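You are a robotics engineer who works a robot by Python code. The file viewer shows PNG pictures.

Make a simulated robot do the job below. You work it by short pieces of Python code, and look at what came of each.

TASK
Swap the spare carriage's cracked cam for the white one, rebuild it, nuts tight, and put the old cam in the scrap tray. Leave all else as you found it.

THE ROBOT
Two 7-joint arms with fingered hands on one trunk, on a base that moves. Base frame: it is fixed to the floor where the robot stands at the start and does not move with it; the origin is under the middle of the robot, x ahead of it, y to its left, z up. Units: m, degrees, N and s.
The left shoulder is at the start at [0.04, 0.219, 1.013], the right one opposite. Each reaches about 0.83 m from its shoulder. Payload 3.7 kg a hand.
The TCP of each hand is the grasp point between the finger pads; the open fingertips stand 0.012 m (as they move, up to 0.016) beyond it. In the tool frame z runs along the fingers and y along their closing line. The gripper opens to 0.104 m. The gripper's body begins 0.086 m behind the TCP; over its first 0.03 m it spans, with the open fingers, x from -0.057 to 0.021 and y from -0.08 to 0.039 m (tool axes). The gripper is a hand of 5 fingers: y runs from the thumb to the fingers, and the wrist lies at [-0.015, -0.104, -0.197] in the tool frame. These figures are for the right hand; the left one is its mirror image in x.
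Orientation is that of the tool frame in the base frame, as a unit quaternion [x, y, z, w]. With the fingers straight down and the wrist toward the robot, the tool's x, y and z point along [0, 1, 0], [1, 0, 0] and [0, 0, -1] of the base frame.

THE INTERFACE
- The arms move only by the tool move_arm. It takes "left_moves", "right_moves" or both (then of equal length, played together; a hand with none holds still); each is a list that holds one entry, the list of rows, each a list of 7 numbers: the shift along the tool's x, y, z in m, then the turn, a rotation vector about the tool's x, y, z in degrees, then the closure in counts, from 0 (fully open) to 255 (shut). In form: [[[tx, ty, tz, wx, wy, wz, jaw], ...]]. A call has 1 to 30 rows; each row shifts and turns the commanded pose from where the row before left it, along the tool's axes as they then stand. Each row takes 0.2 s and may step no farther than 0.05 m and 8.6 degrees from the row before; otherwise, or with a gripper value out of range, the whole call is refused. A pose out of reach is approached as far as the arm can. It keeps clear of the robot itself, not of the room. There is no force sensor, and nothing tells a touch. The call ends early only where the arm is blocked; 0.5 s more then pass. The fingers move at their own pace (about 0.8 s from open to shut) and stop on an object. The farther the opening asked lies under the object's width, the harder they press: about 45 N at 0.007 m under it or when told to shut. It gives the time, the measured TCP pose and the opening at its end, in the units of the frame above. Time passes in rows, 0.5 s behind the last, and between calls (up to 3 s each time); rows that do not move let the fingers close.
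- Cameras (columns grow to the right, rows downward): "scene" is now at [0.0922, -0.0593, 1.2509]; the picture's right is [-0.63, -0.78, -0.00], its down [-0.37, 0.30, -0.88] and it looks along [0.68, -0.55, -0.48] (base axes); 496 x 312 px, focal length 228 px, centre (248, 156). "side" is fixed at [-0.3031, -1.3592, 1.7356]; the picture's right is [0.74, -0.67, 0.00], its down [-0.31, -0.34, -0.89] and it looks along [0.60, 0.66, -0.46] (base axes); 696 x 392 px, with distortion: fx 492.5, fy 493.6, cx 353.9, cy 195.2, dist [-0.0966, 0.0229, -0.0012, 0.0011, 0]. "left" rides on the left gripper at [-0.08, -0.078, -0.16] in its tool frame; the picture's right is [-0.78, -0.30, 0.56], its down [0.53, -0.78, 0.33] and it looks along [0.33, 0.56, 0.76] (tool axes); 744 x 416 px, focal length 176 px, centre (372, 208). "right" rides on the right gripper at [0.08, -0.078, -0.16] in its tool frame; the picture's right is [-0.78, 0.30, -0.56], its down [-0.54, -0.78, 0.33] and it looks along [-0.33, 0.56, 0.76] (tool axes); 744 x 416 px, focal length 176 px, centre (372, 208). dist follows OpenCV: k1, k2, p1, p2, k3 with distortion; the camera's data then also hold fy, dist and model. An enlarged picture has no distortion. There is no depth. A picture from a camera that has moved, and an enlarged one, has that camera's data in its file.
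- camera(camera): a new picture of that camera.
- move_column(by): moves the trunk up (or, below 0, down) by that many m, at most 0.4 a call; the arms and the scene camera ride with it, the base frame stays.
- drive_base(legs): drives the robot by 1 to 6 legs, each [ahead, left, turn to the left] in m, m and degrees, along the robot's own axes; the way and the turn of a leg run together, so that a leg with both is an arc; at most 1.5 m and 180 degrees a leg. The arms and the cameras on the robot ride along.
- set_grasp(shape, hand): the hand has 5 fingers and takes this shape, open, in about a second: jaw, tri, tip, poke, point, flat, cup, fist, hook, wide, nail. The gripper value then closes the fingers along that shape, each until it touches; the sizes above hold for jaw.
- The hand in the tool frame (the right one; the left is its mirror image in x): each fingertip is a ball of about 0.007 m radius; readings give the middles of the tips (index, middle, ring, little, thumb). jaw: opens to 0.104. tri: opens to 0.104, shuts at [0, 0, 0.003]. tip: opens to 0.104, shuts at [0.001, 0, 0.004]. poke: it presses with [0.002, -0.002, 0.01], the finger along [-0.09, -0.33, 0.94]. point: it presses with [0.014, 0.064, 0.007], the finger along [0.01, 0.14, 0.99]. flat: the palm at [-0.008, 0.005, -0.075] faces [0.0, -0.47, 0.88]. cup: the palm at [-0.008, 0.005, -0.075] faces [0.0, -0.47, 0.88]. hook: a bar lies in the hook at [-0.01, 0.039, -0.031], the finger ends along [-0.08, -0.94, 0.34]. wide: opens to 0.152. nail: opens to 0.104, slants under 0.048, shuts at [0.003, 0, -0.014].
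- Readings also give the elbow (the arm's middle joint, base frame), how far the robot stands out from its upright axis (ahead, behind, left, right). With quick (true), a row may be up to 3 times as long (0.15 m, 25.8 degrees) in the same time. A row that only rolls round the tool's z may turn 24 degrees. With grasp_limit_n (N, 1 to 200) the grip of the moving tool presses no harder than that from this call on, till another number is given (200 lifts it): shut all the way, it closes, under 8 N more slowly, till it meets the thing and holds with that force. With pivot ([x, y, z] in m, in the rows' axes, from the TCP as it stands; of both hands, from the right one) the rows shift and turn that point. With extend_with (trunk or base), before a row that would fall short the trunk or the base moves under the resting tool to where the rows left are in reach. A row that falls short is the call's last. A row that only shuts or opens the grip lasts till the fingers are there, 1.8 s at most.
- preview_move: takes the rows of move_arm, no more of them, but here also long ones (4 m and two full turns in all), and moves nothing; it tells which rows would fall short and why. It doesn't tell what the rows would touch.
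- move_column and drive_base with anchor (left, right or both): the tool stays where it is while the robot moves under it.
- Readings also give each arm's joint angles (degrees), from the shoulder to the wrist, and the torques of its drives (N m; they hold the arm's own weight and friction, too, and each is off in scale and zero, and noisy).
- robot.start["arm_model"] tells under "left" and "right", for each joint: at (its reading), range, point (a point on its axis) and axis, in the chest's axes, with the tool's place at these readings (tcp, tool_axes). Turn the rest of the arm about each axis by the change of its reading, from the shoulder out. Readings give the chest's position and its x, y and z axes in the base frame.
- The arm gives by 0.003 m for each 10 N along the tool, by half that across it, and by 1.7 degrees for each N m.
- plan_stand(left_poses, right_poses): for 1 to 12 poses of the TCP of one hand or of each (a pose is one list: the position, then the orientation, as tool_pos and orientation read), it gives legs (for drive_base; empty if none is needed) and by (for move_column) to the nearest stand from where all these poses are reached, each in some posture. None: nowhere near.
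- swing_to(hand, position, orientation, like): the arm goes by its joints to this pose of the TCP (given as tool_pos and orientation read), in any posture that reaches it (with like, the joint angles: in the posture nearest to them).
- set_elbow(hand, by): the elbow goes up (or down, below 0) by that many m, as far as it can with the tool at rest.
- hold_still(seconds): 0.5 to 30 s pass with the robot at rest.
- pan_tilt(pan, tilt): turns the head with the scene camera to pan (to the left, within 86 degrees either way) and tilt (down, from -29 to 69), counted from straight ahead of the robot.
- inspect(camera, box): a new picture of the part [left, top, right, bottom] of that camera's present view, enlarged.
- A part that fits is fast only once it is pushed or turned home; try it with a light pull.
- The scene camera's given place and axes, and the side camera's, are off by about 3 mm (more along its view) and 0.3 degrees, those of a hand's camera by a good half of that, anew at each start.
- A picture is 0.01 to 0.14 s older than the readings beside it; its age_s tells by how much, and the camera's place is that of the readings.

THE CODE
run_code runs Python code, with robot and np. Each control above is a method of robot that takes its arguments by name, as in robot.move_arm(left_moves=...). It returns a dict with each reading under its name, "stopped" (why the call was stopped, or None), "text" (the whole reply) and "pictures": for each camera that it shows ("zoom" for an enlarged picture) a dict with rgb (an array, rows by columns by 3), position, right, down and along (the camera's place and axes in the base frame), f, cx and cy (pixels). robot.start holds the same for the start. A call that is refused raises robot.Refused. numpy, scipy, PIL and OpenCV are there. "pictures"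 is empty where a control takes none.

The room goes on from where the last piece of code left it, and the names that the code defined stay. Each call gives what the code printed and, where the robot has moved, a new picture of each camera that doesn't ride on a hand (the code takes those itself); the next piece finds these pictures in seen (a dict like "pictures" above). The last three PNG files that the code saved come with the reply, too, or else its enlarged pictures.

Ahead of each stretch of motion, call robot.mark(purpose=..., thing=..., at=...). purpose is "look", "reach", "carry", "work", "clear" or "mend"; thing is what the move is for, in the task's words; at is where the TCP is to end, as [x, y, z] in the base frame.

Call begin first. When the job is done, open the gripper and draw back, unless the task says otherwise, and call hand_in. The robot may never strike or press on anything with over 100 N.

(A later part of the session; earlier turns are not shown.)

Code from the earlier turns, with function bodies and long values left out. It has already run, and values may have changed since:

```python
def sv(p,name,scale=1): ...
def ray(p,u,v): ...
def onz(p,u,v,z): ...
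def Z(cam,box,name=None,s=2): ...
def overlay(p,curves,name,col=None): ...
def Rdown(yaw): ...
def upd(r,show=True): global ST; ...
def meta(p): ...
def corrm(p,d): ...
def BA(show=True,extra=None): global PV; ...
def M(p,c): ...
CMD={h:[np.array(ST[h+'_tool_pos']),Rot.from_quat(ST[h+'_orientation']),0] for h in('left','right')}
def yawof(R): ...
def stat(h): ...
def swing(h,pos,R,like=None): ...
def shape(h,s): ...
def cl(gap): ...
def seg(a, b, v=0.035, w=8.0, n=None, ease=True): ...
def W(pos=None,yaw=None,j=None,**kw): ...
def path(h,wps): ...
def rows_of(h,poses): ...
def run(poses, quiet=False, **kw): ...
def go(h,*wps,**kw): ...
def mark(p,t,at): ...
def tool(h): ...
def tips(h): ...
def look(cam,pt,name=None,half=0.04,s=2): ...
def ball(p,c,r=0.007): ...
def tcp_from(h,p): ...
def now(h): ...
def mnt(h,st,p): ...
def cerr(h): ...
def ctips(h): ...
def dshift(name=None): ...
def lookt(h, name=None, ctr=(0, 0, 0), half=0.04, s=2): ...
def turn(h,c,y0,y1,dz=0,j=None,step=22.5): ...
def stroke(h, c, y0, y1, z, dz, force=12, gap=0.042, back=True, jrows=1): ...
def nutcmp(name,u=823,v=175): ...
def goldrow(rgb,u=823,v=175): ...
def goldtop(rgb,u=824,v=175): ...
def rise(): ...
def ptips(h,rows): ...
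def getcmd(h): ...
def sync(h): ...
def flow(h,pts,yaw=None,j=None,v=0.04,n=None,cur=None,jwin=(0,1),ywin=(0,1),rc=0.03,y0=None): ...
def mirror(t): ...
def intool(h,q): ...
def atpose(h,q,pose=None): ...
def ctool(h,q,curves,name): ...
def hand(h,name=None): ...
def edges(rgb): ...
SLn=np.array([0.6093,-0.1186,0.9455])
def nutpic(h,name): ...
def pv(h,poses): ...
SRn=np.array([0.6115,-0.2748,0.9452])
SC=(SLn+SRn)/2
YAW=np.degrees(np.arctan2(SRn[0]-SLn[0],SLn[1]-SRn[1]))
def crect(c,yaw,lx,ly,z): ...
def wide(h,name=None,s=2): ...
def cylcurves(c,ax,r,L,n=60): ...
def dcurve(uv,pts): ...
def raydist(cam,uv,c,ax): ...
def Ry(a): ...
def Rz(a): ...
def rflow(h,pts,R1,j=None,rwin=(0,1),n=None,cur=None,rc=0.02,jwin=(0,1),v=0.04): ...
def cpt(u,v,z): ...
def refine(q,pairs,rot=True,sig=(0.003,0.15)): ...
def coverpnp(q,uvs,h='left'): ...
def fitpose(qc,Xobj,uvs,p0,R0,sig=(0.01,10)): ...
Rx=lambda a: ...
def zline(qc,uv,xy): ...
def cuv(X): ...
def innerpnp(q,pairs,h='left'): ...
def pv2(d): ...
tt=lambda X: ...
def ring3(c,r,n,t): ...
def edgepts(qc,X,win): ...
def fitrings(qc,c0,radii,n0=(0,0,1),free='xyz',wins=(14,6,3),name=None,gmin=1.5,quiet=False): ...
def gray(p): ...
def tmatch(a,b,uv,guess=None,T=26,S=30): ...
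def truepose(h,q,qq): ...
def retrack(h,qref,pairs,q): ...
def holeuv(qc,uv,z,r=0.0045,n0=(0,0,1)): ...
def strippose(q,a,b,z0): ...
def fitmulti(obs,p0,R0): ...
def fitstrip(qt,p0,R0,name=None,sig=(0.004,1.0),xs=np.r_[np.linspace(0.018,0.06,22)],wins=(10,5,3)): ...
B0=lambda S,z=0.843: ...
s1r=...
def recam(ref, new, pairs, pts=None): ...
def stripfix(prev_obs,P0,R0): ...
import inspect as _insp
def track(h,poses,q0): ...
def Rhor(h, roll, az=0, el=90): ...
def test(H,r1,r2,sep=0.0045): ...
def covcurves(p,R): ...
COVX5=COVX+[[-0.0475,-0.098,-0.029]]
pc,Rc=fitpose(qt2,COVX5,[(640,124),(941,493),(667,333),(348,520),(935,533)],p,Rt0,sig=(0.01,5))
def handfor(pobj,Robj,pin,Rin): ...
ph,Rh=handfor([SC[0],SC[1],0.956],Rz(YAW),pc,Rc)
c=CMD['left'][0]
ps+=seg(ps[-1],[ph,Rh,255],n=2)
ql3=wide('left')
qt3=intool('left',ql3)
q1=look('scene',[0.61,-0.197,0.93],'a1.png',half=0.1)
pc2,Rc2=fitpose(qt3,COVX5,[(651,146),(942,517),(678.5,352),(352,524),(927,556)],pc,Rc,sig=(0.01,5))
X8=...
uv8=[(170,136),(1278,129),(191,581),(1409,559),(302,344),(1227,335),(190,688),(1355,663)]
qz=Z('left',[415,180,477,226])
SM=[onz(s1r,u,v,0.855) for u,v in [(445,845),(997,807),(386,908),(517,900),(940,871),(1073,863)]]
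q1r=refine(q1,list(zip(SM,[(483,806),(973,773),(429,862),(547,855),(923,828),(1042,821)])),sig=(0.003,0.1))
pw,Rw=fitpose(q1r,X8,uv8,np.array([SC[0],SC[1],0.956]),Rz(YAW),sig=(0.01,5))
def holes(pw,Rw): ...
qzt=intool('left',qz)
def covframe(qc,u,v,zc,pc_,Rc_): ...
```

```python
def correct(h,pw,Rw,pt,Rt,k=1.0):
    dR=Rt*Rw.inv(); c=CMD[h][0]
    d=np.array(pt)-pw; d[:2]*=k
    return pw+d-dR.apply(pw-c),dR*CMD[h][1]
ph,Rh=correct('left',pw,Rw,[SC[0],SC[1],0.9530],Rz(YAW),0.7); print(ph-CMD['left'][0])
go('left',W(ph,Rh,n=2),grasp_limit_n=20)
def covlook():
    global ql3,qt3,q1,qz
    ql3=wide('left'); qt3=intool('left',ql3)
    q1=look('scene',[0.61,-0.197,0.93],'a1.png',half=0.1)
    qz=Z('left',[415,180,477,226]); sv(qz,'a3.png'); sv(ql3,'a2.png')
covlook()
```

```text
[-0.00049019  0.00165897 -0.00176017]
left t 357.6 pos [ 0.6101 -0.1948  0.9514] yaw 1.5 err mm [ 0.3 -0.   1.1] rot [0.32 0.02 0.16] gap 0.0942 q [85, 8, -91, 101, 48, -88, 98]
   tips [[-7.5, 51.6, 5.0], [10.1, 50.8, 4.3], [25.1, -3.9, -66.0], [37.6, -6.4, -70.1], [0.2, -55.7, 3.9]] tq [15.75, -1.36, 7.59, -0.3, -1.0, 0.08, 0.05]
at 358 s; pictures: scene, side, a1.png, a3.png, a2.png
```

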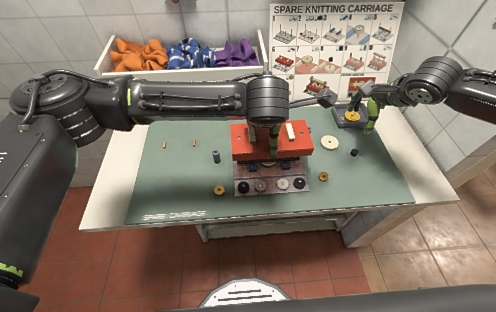

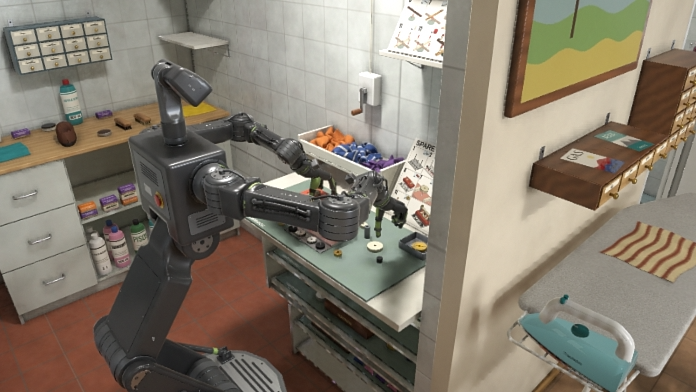

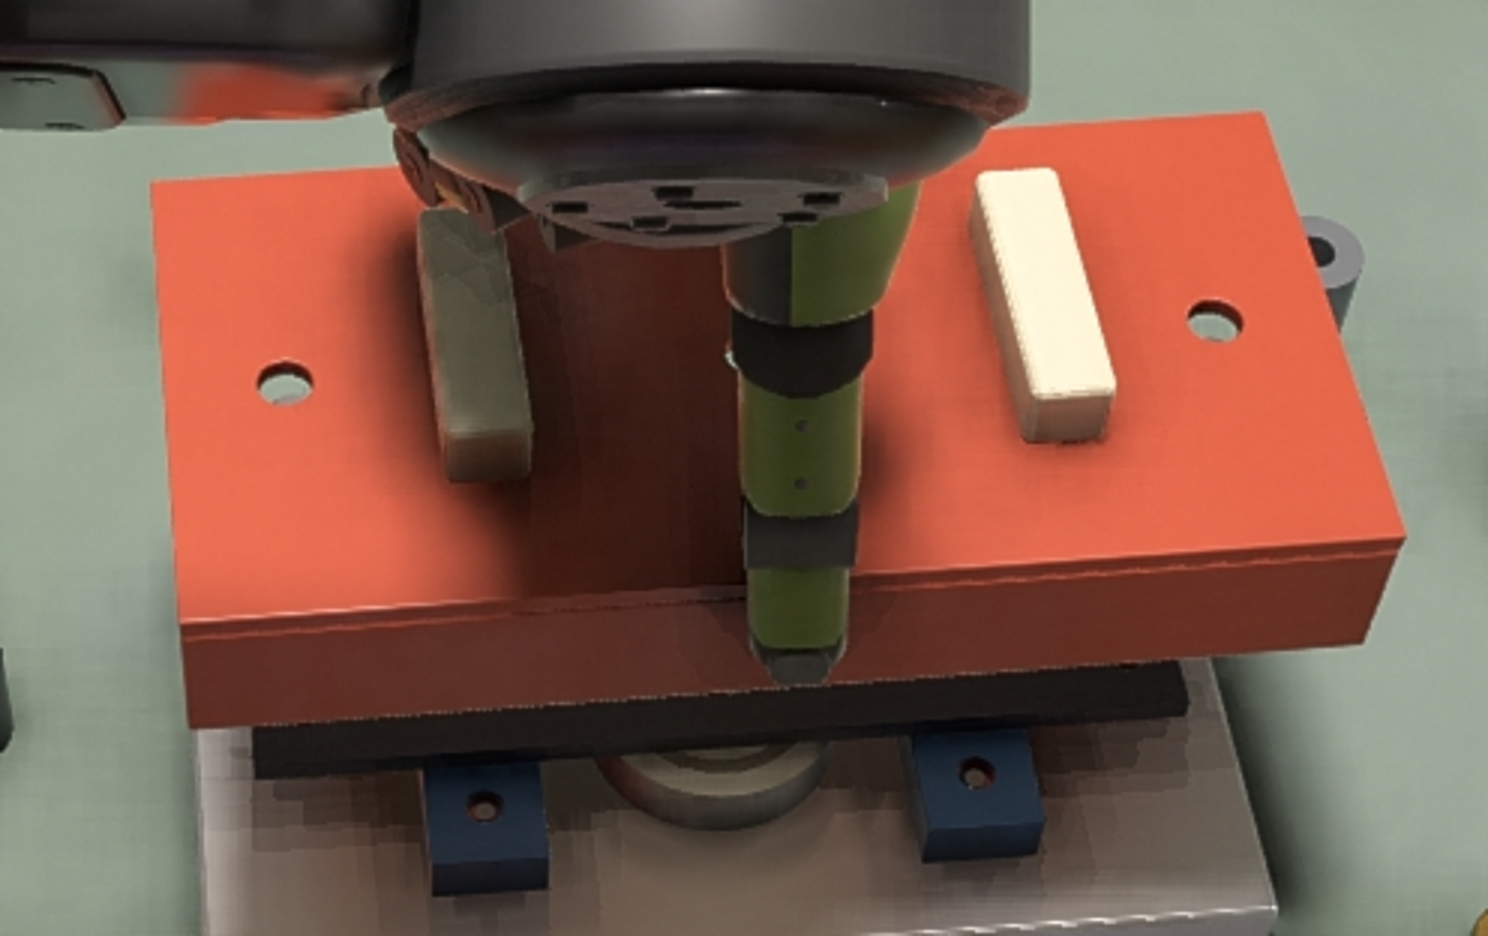

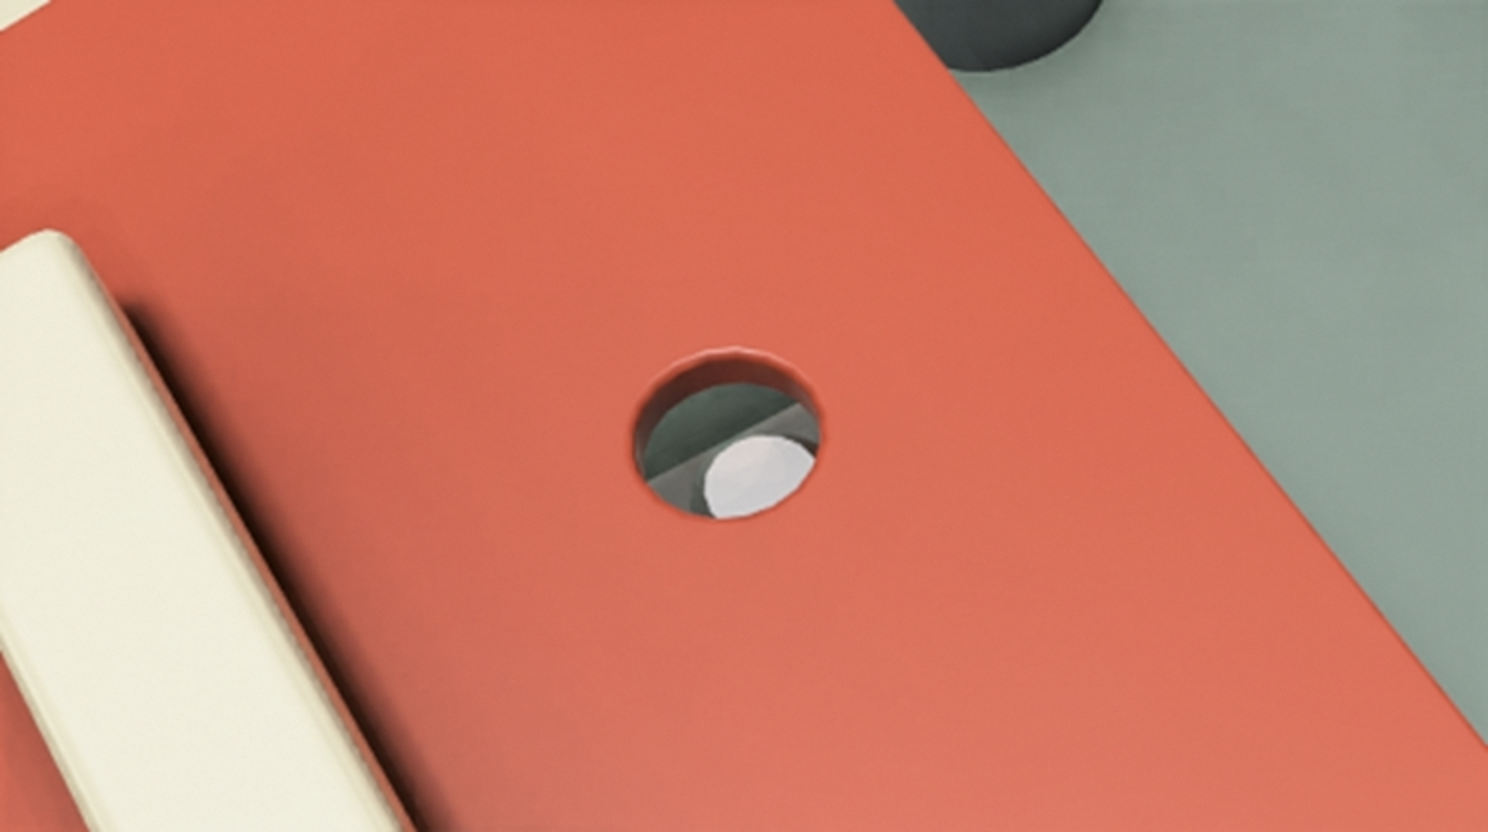

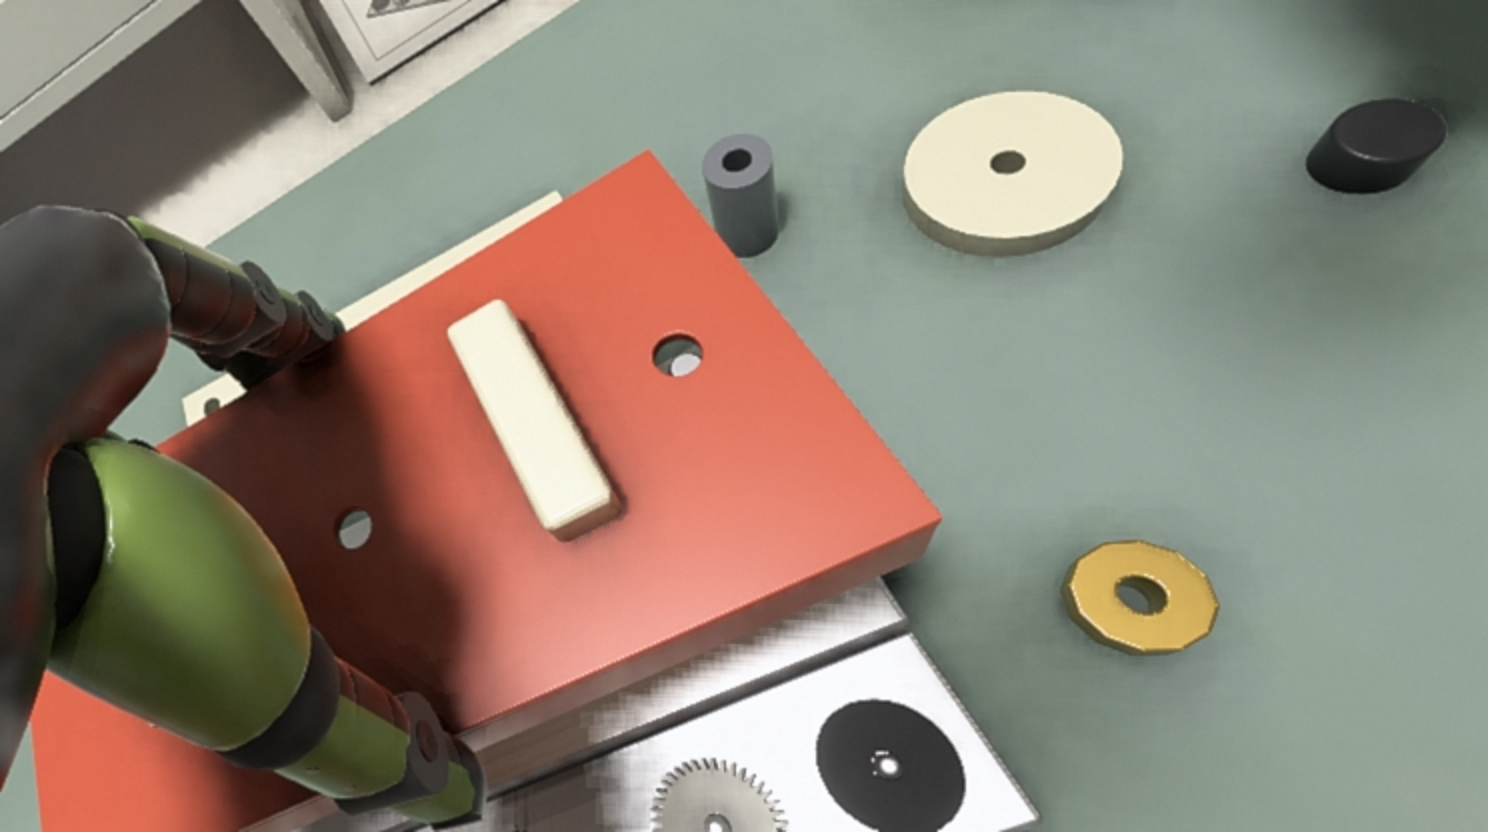

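```python
q1r=refine(q1,list(zip(SM,[(485,806),(976,773),(431,863),(549,856),(925,829),(1044,821)])),sig=(0.003,0.1))
uv8=[(151,183),(1262,112),(181,622),(1405,536),(285.5,383),(1215,320),(190,728),(1363,643)]
pw,Rw=fitpose(q1r,X8,uv8,np.array([SC[0],SC[1],0.953]),Rz(YAW),sig=(0.01,5)); holes(pw,Rw)
pc2,Rc2=fitpose(qt3,COVX5,[(649,150),(941,519),(678,354.5),(353,528),(925,558)],pc2,Rc2,sig=(0.01,5))
qzt=intool('left',qz)
for zc in (-0.005,-0.006,-0.007,-0.008): print(zc,(covframe(qzt,760,483,zc,pc2,Rc2)-covframe(qzt,728,433,0,pc2,Rc2))*1000)
```

```text
refine [-0.6  0.4 -0.8] [-0.   -0.01  0.01] res px [-0.6  0.6  0.2 -0.9  0.7 -0.2 -0.6 -0.5  0.3  0.2 -0.1  0.9]
fit pos [ 0.6104 -0.1962  0.9526] d mm [ 0.   0.5 -0.4] rot [ 0.59 -0.05  0.71] res [ 0.1 -0.7  0.5  0.3 -0.   0.4  0.3 -0.8  0.4  0.3 -0.6  1.2 -0.6  0.1
 -0.1 -0.8]
L hole(top) - stud top mm [-0.9  0.5  7.9]
R hole(top) - stud top mm [1.  0.5 6.6]
fit pos [ 0.0001 -0.0013 -0.002 ] d mm [ 0.4 -0.6  0.5] rot [-0.18  0.31 -0.34] res [ 1.7  0.4  0.1  0.  -1.   1.5 -1.2  0.1  0.4 -1.9]
-0.005 [-1.19444458 -0.41925581 -5.        ]
-0.006 [-0.75807242 -0.51745593 -6.        ]
-0.007 [-0.32170026 -0.61565605 -7.        ]
-0.008 [ 0.1146719  -0.71385617 -8.        ]
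at 358 s; pictures: none, as the robot has not moved
```

```python
c=CMD['left'][0].copy(); R=Rz(-0.5)*CMD['left'][1]
go('left',W(c+[0,-0.0002,-0.002],R,n=1),W(c+[0,-0.0003,-0.013],n=3),grasp_limit_n=20)
covlook()
```

```text
left t 358.6 pos [ 0.6113 -0.1959  0.9365] yaw 0.9 err mm [ 1.5 -0.8 -0.8] rot [-0.1   0.22  0.09] gap 0.0943 q [84, 8, -91, 101, 47, -86, 98]
   tips [[-7.5, 51.6, 5.0], [10.1, 50.8, 4.3], [25.1, -3.9, -66.0], [37.6, -6.4, -70.1], [0.2, -55.7, 3.9]] tq [15.52, -0.94, 7.36, -0.08, -1.02, 0.26, 0.11]
at 359 s; pictures: scene, side, a1.png, a3.png, a2.png
```

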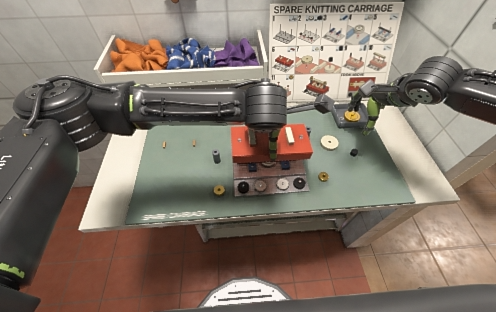

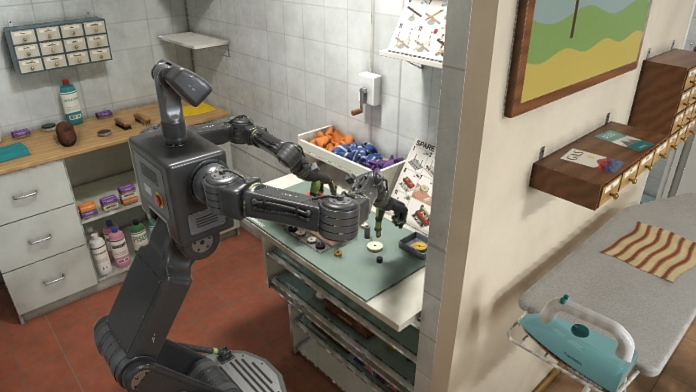

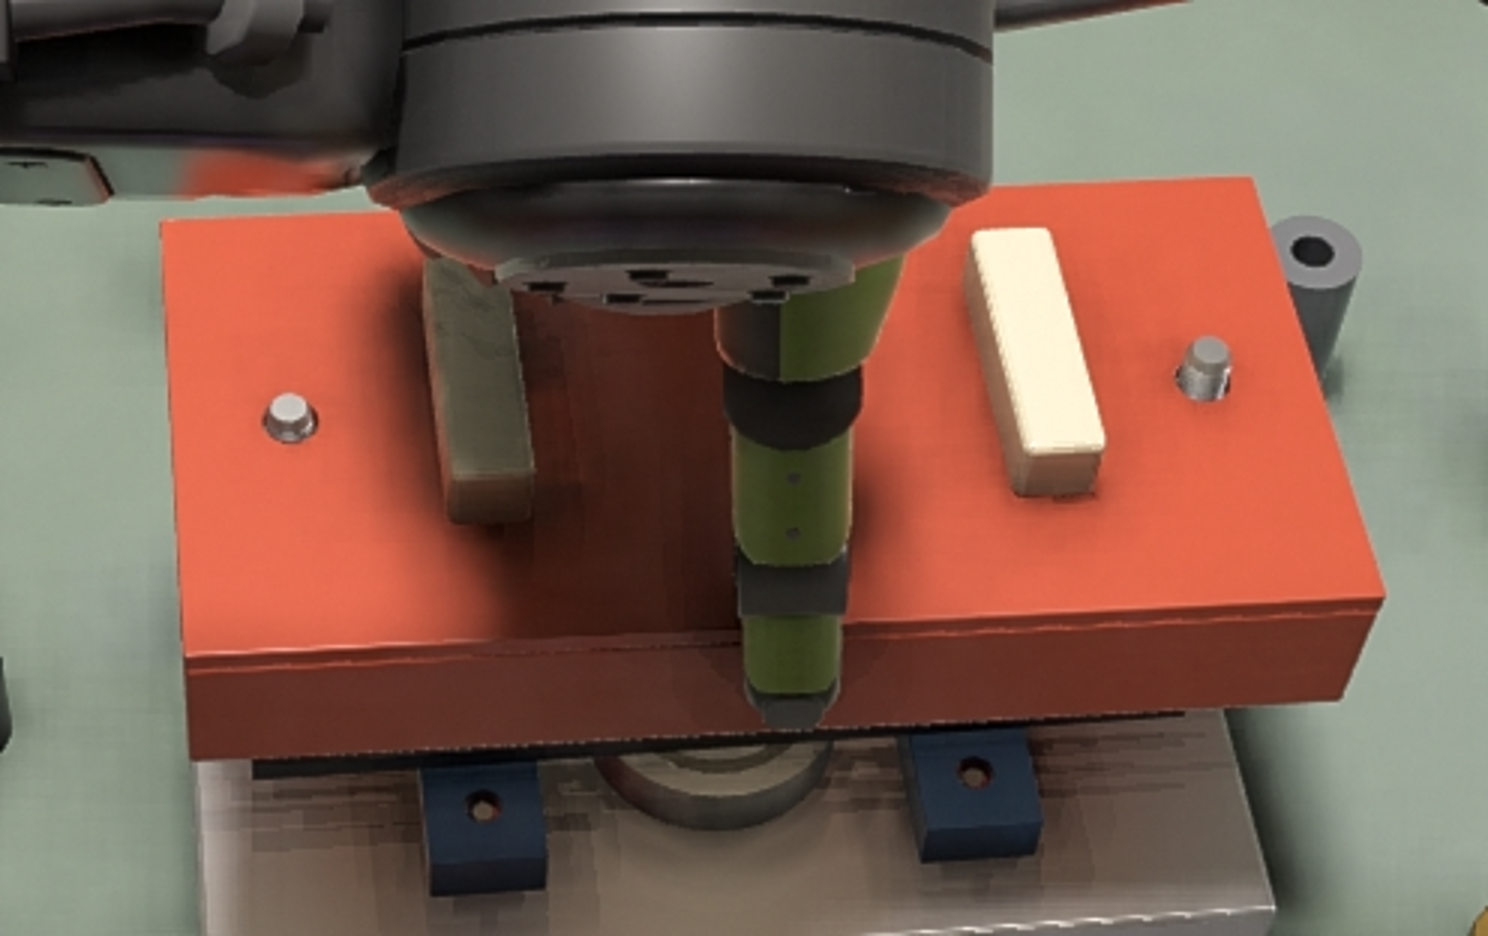

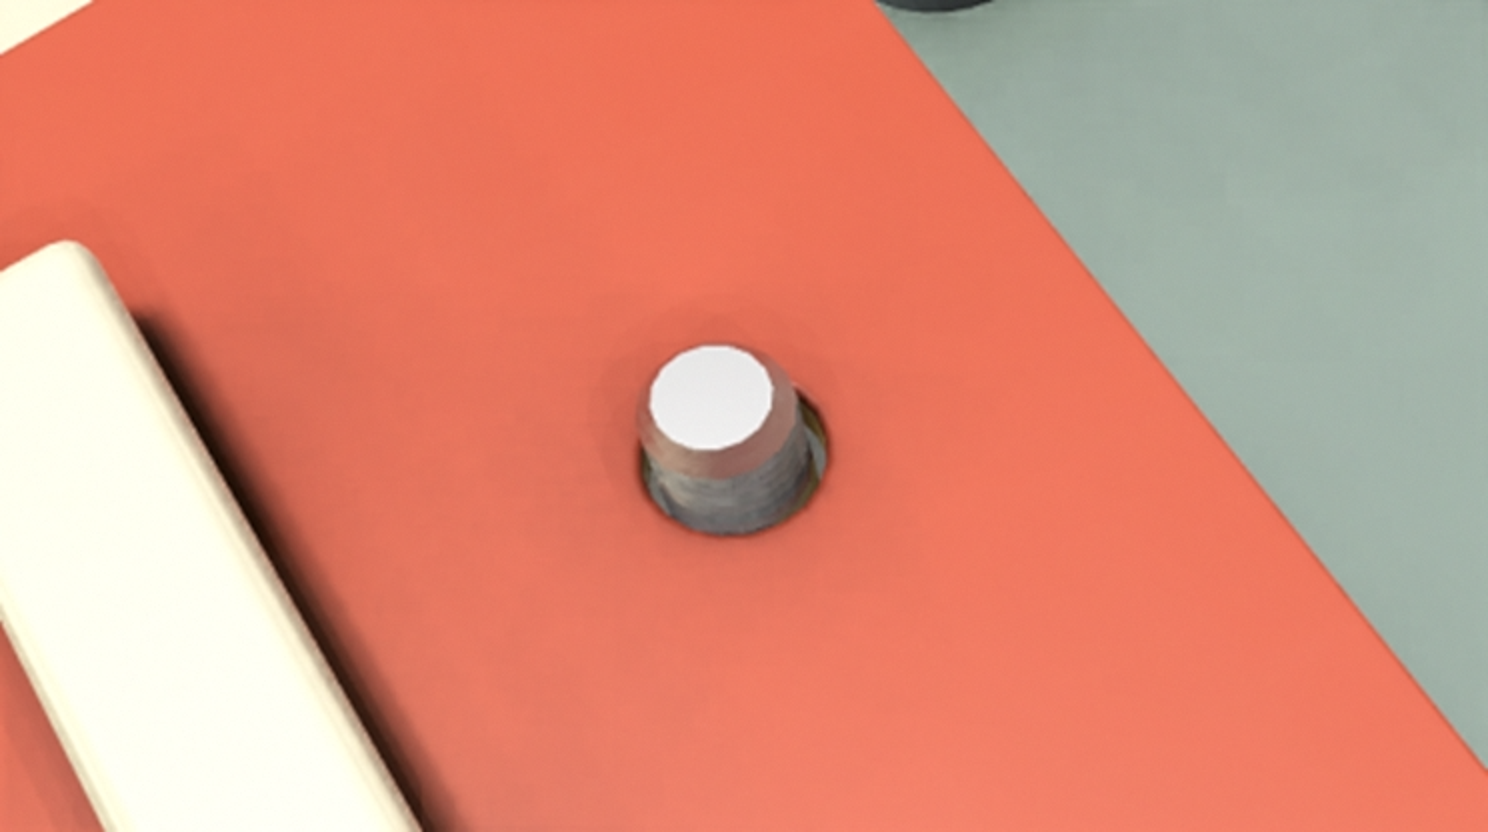

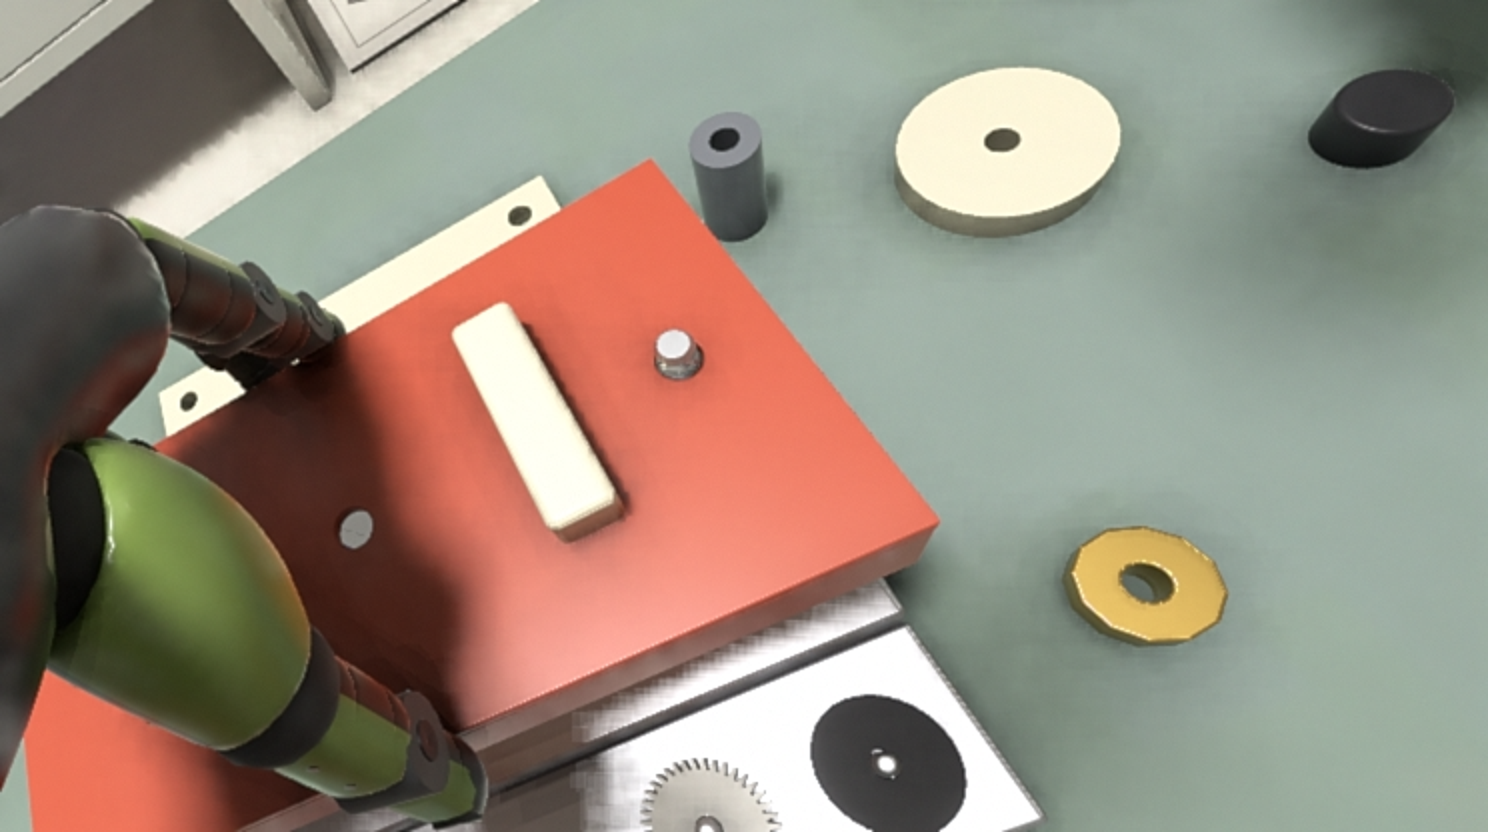

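```python
c=CMD['left'][0].copy(); R=Rx(-1.2)*CMD['left'][1]
go('left',W([c[0]-0.0004,c[1],0.889],R,n=6),grasp_limit_n=20)
ql3=wide('left','a2.png'); qt3=intool('left',ql3)
q1=look('scene',[0.61,-0.197,0.90],'a1.png',half=0.1)
```

```text
left t 360.2 pos [ 0.6103 -0.1964  0.8904] yaw 1.2 err mm [ 0.9 -1.3  1.4] rot [ 0.13 -0.09  0.35] gap 0.0939 q [79, 8, -96, 100, 40, -82, 100]
   tips [[-7.6, 53.7, 3.8], [9.8, 52.7, 3.7], [25.1, -3.9, -66.0], [37.6, -6.4, -70.1], [0.6, -54.1, 2.6]] tq [15.77, -1.12, 7.07, -0.21, -1.3, 0.31, 0.12]
at 360 s; pictures: scene, side, a2.png, a1.png
```

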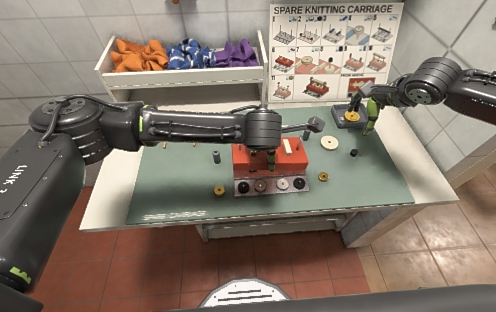

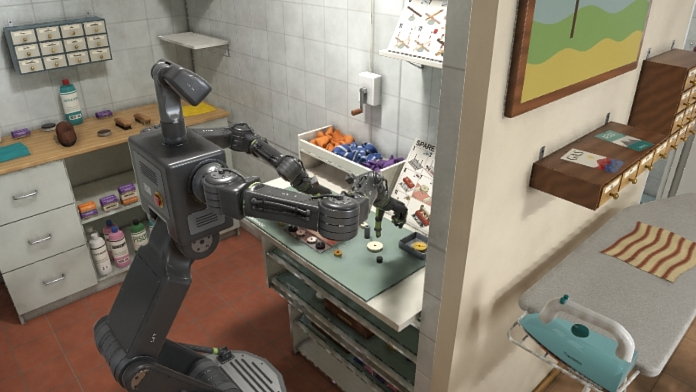

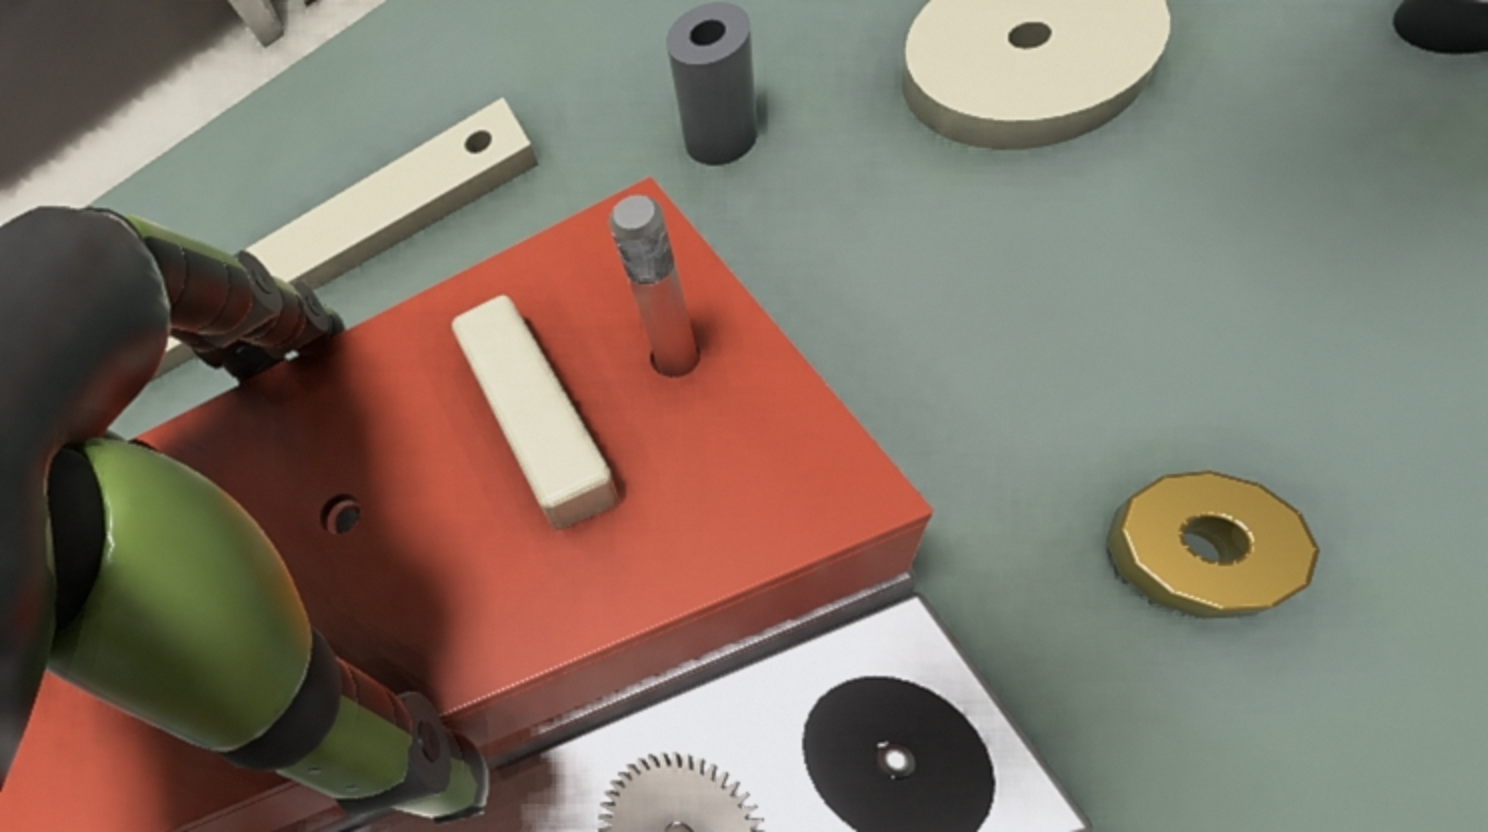

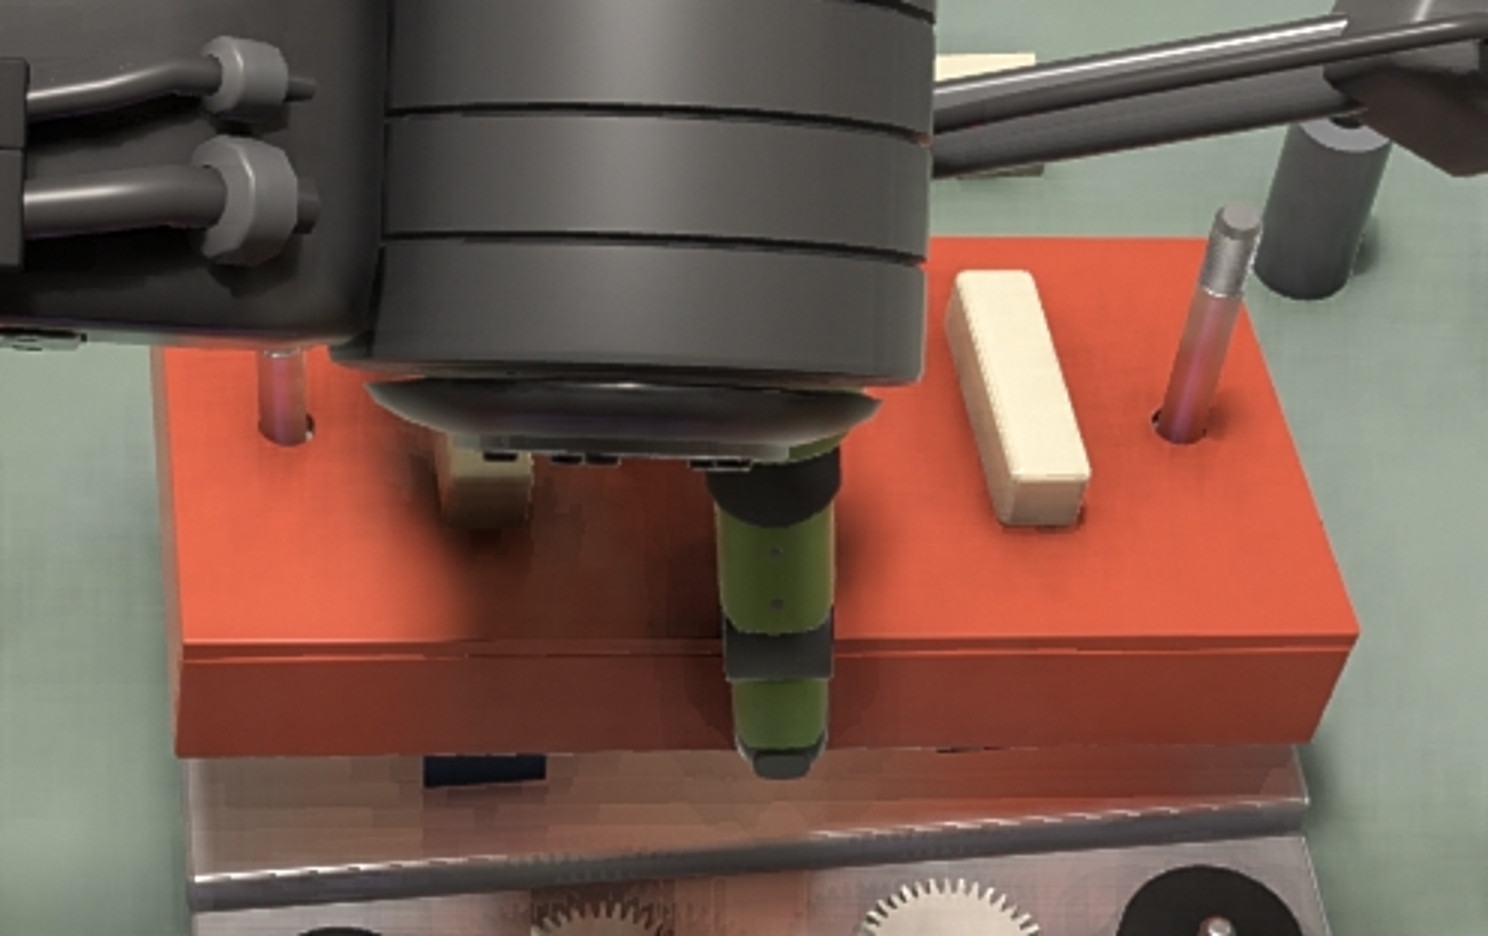

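```python
q1r=refine(q1,[(np.array(SRn),(1239,215)),(cpt(-0.034,0.057,0.843),(424,787)),(cpt(-0.034,0.0356,0.843),(546,780))],sig=(0.002,0.1))
X6=X8[2:]
pw,Rw=fitpose(q1r,X6,[(184,639),(1358,632),(286,427),(1181,424),(176,755),(1310,740)],np.array([SC[0],SC[1],0.893]),Rz(YAW),sig=(0.01,10)); holes(pw,Rw)
pc2,Rc2=fitpose(qt3,COVX5,[(652,178),(932,511),(674,355),(341,515),(910,571)],pc2,Rc2,sig=(0.01,10))
print('world by cmd',CMD['left'][0]+CMD['left'][1].apply(pc2),(CMD['left'][1]*Rc2).as_rotvec(degrees=True))
qz=Z('left',[340,210,402,256]); sv(qz,'a3.png')
```

```text
refine [-0.4  0.7 -1.1] [-0.01 -0.02  0.03] res px [ 0.7  0.1  0.7  0.8 -1.5 -0.8]
fit pos [ 0.6118 -0.1971  0.8962] d mm [ 1.4 -0.4  3.2] rot [ 5.6   5.75 -0.08] res [-1.1  1.9  1.  -0.8  2.1 -1.2 -2.6  1.1 -0.4 -1.2  1.   0.1]
L hole(top) - stud top mm [  1.9  -0.8 -41.5]
R hole(top) - stud top mm [  0.9  -0.1 -56.7]
fit pos [-0.0006  0.0007 -0.0069] d mm [-0.8  2.  -4.8] rot [ 5.92  6.87 -0.84] res [ 0.3 -0.5 -0.1 -0.5  0.2  3.2 -0.9 -0.8  0.5 -1.2]
world by cmd [ 0.61016949 -0.194802    0.89590591] [5.07736319 6.49136286 0.38764193]
at 360 s; pictures: a3.png
```

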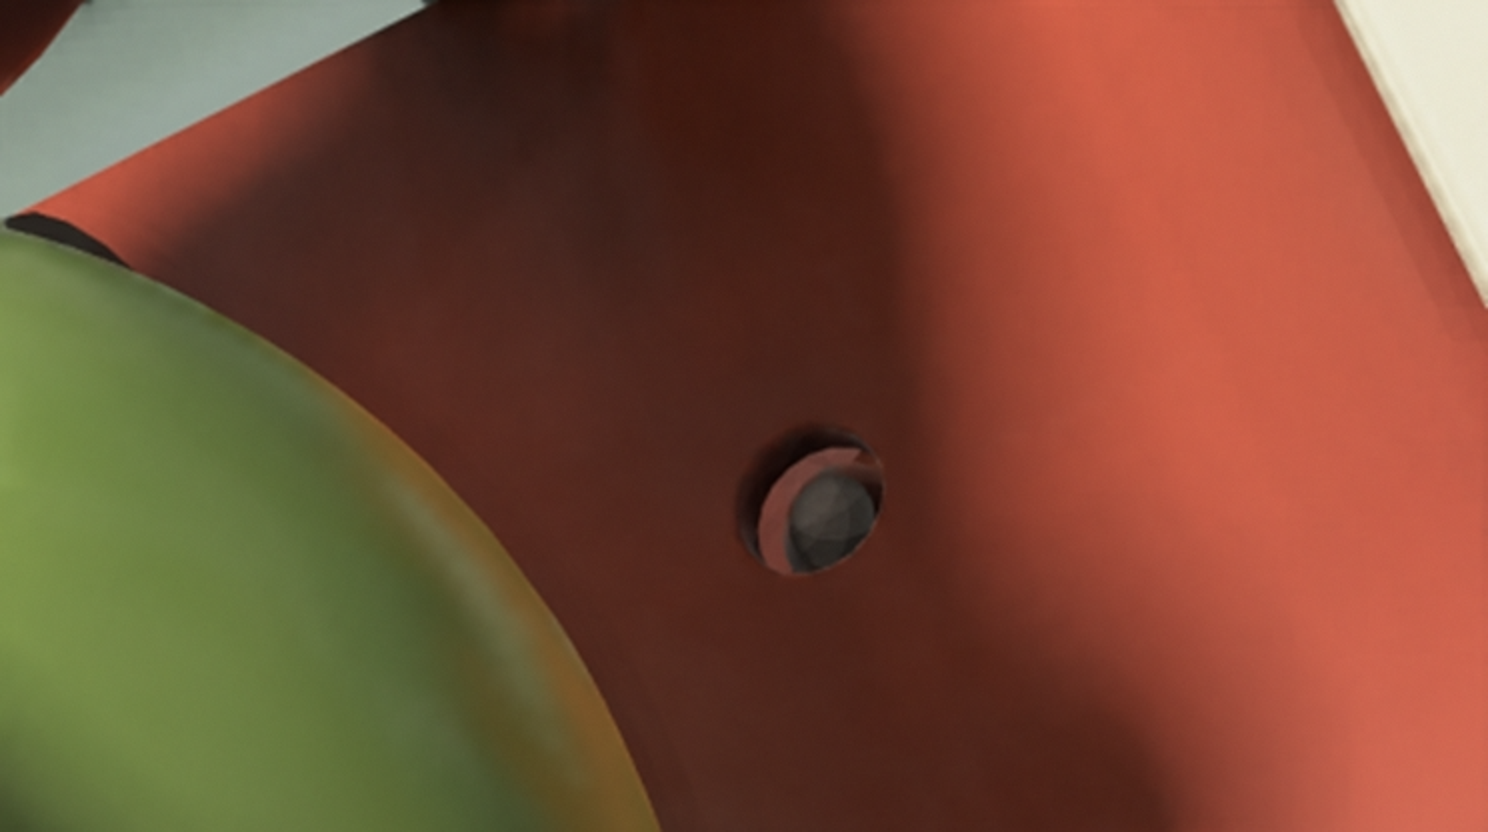

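```python
ph,Rh=correct('left',pw,Rw,pw+[-0.0014,0,0],Ry(-5.5)*Rw,1.0); print(ph-CMD['left'][0])
go('left',W(ph,Rh,n=1),W(ph+[0,0,-0.011],n=3),grasp_limit_n=20)
ql3=wide('left','a2.png'); qt3=intool('left',ql3)
q1=look('scene',[0.61,-0.197,0.90],'a1.png',half=0.1)
```

```text
[-0.00069539  0.         -0.000204  ]
left t 361.5 pos [ 0.6086 -0.1962  0.8786] yaw 1.1 err mm [-0.1 -1.1  0.8] rot [-0.26  0.28  0.19] gap 0.0938 q [78, 8, -99, 102, 34, -83, 105]
   tips [[-8.5, 54.0, 4.1], [9.6, 52.2, 3.4], [25.1, -3.9, -66.0], [37.6, -6.4, -70.1], [1.1, -53.4, 2.4]] tq [13.84, -2.78, 7.11, 0.16, -0.96, 0.27, -0.07]
at 361 s; pictures: scene, side, a2.png, a1.png
```

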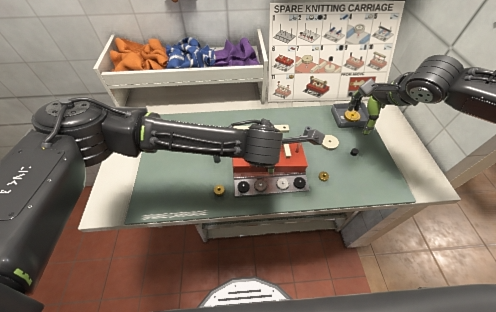

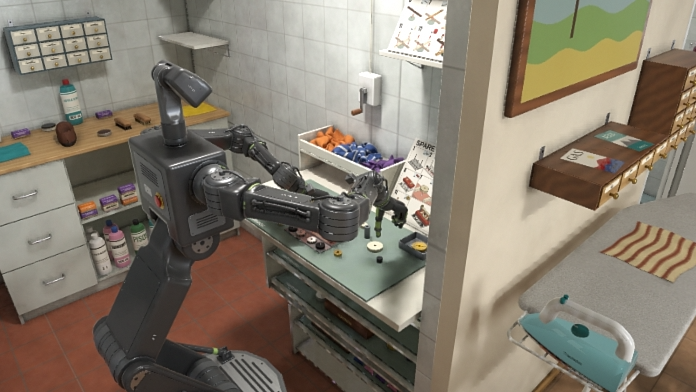

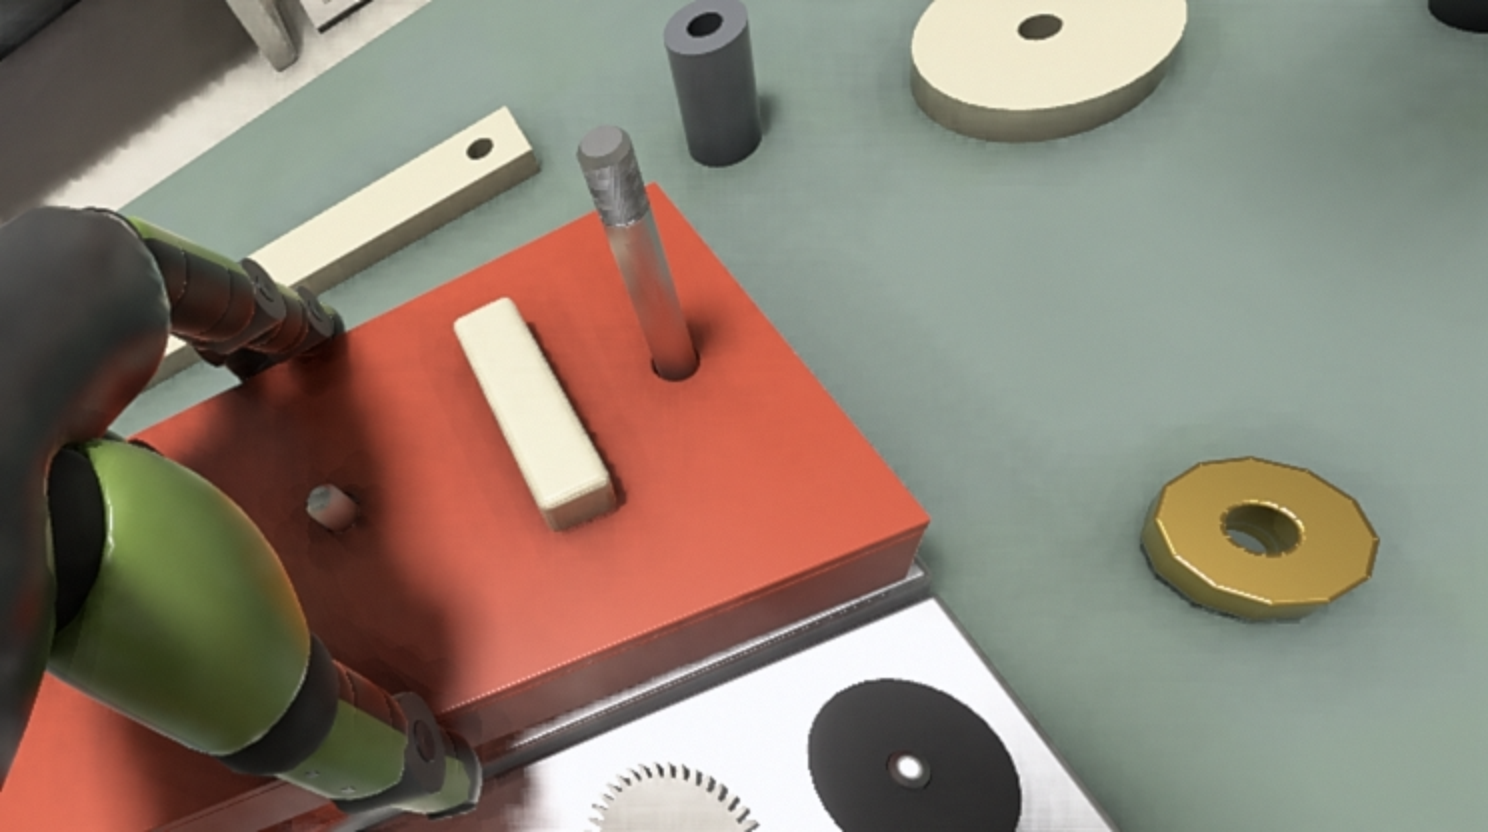

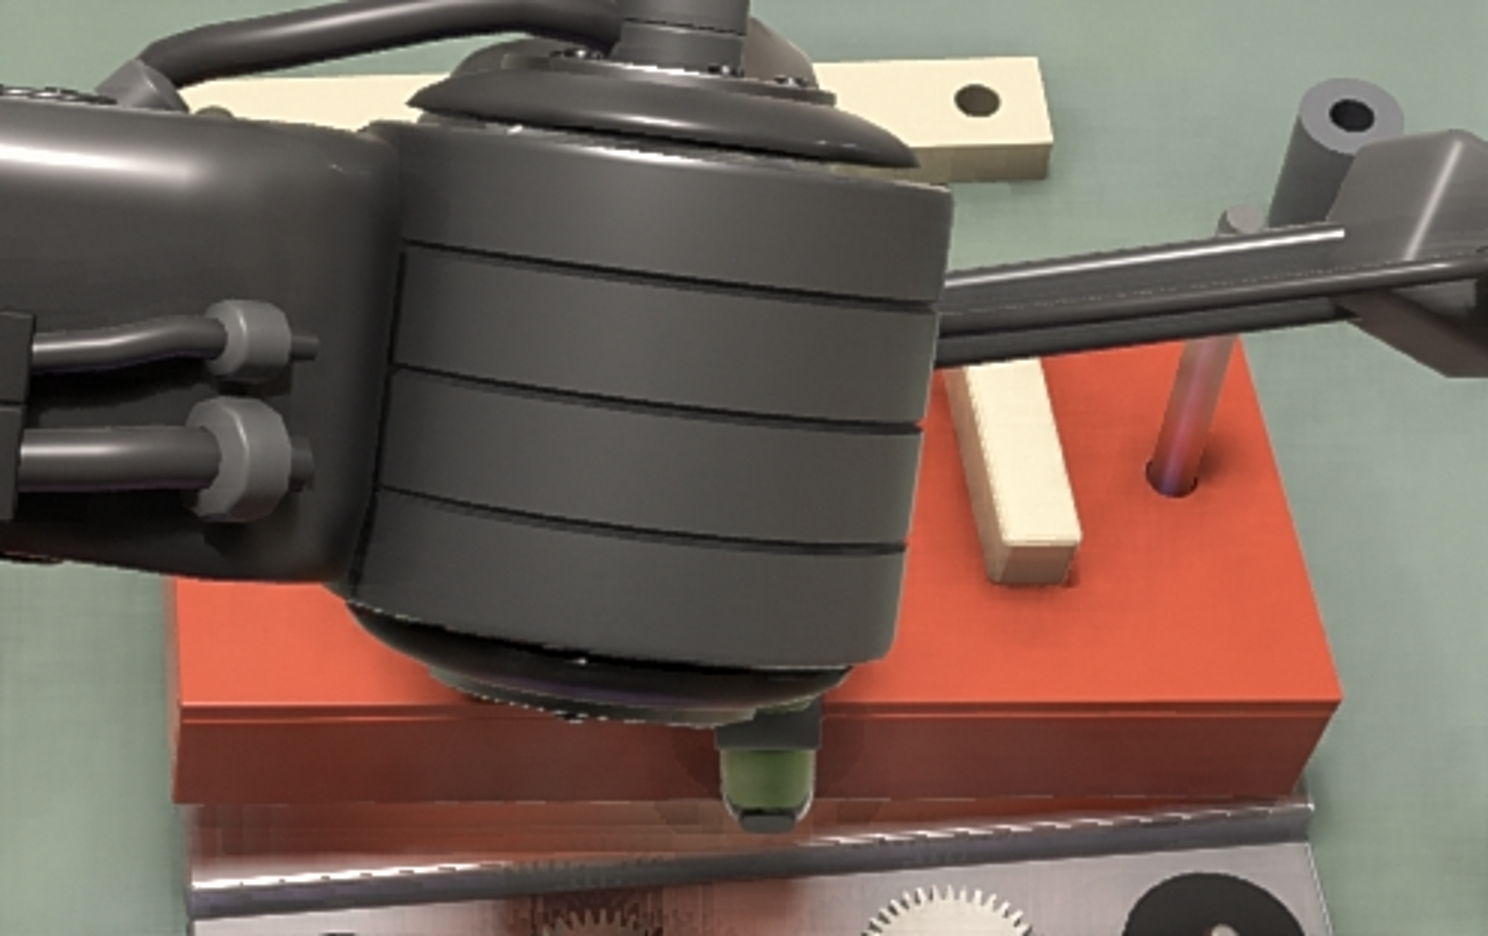

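```python
c=CMD['left'][0].copy()
go('left',W(c+[0,-0.0003,-0.012],Rx(-1.0)*CMD['left'][1],n=4),grasp_limit_n=20)
ql3=wide('left'); qt3=intool('left',ql3); sv(ql3,'a2.png')
q1=look('scene',[0.61,-0.197,0.88],'a1.png',half=0.11)
```

```text
left t 362.7 pos [ 0.61   -0.1955  0.8652] yaw 1.1 err mm [ 1.3 -0.1 -0.6] rot [ 0.18 -0.13  0.2 ] gap 0.0938 q [77, 8, -100, 102, 31, -82, 106]
   tips [[-8.5, 54.0, 4.1], [9.6, 52.2, 3.4], [25.1, -3.9, -66.0], [37.6, -6.4, -70.1], [0.4, -53.4, 3.2]] tq [14.64, -1.42, 6.67, 1.03, -1.16, 0.12, 0.06]
at 363 s; pictures: scene, side, a2.png, a1.png
```

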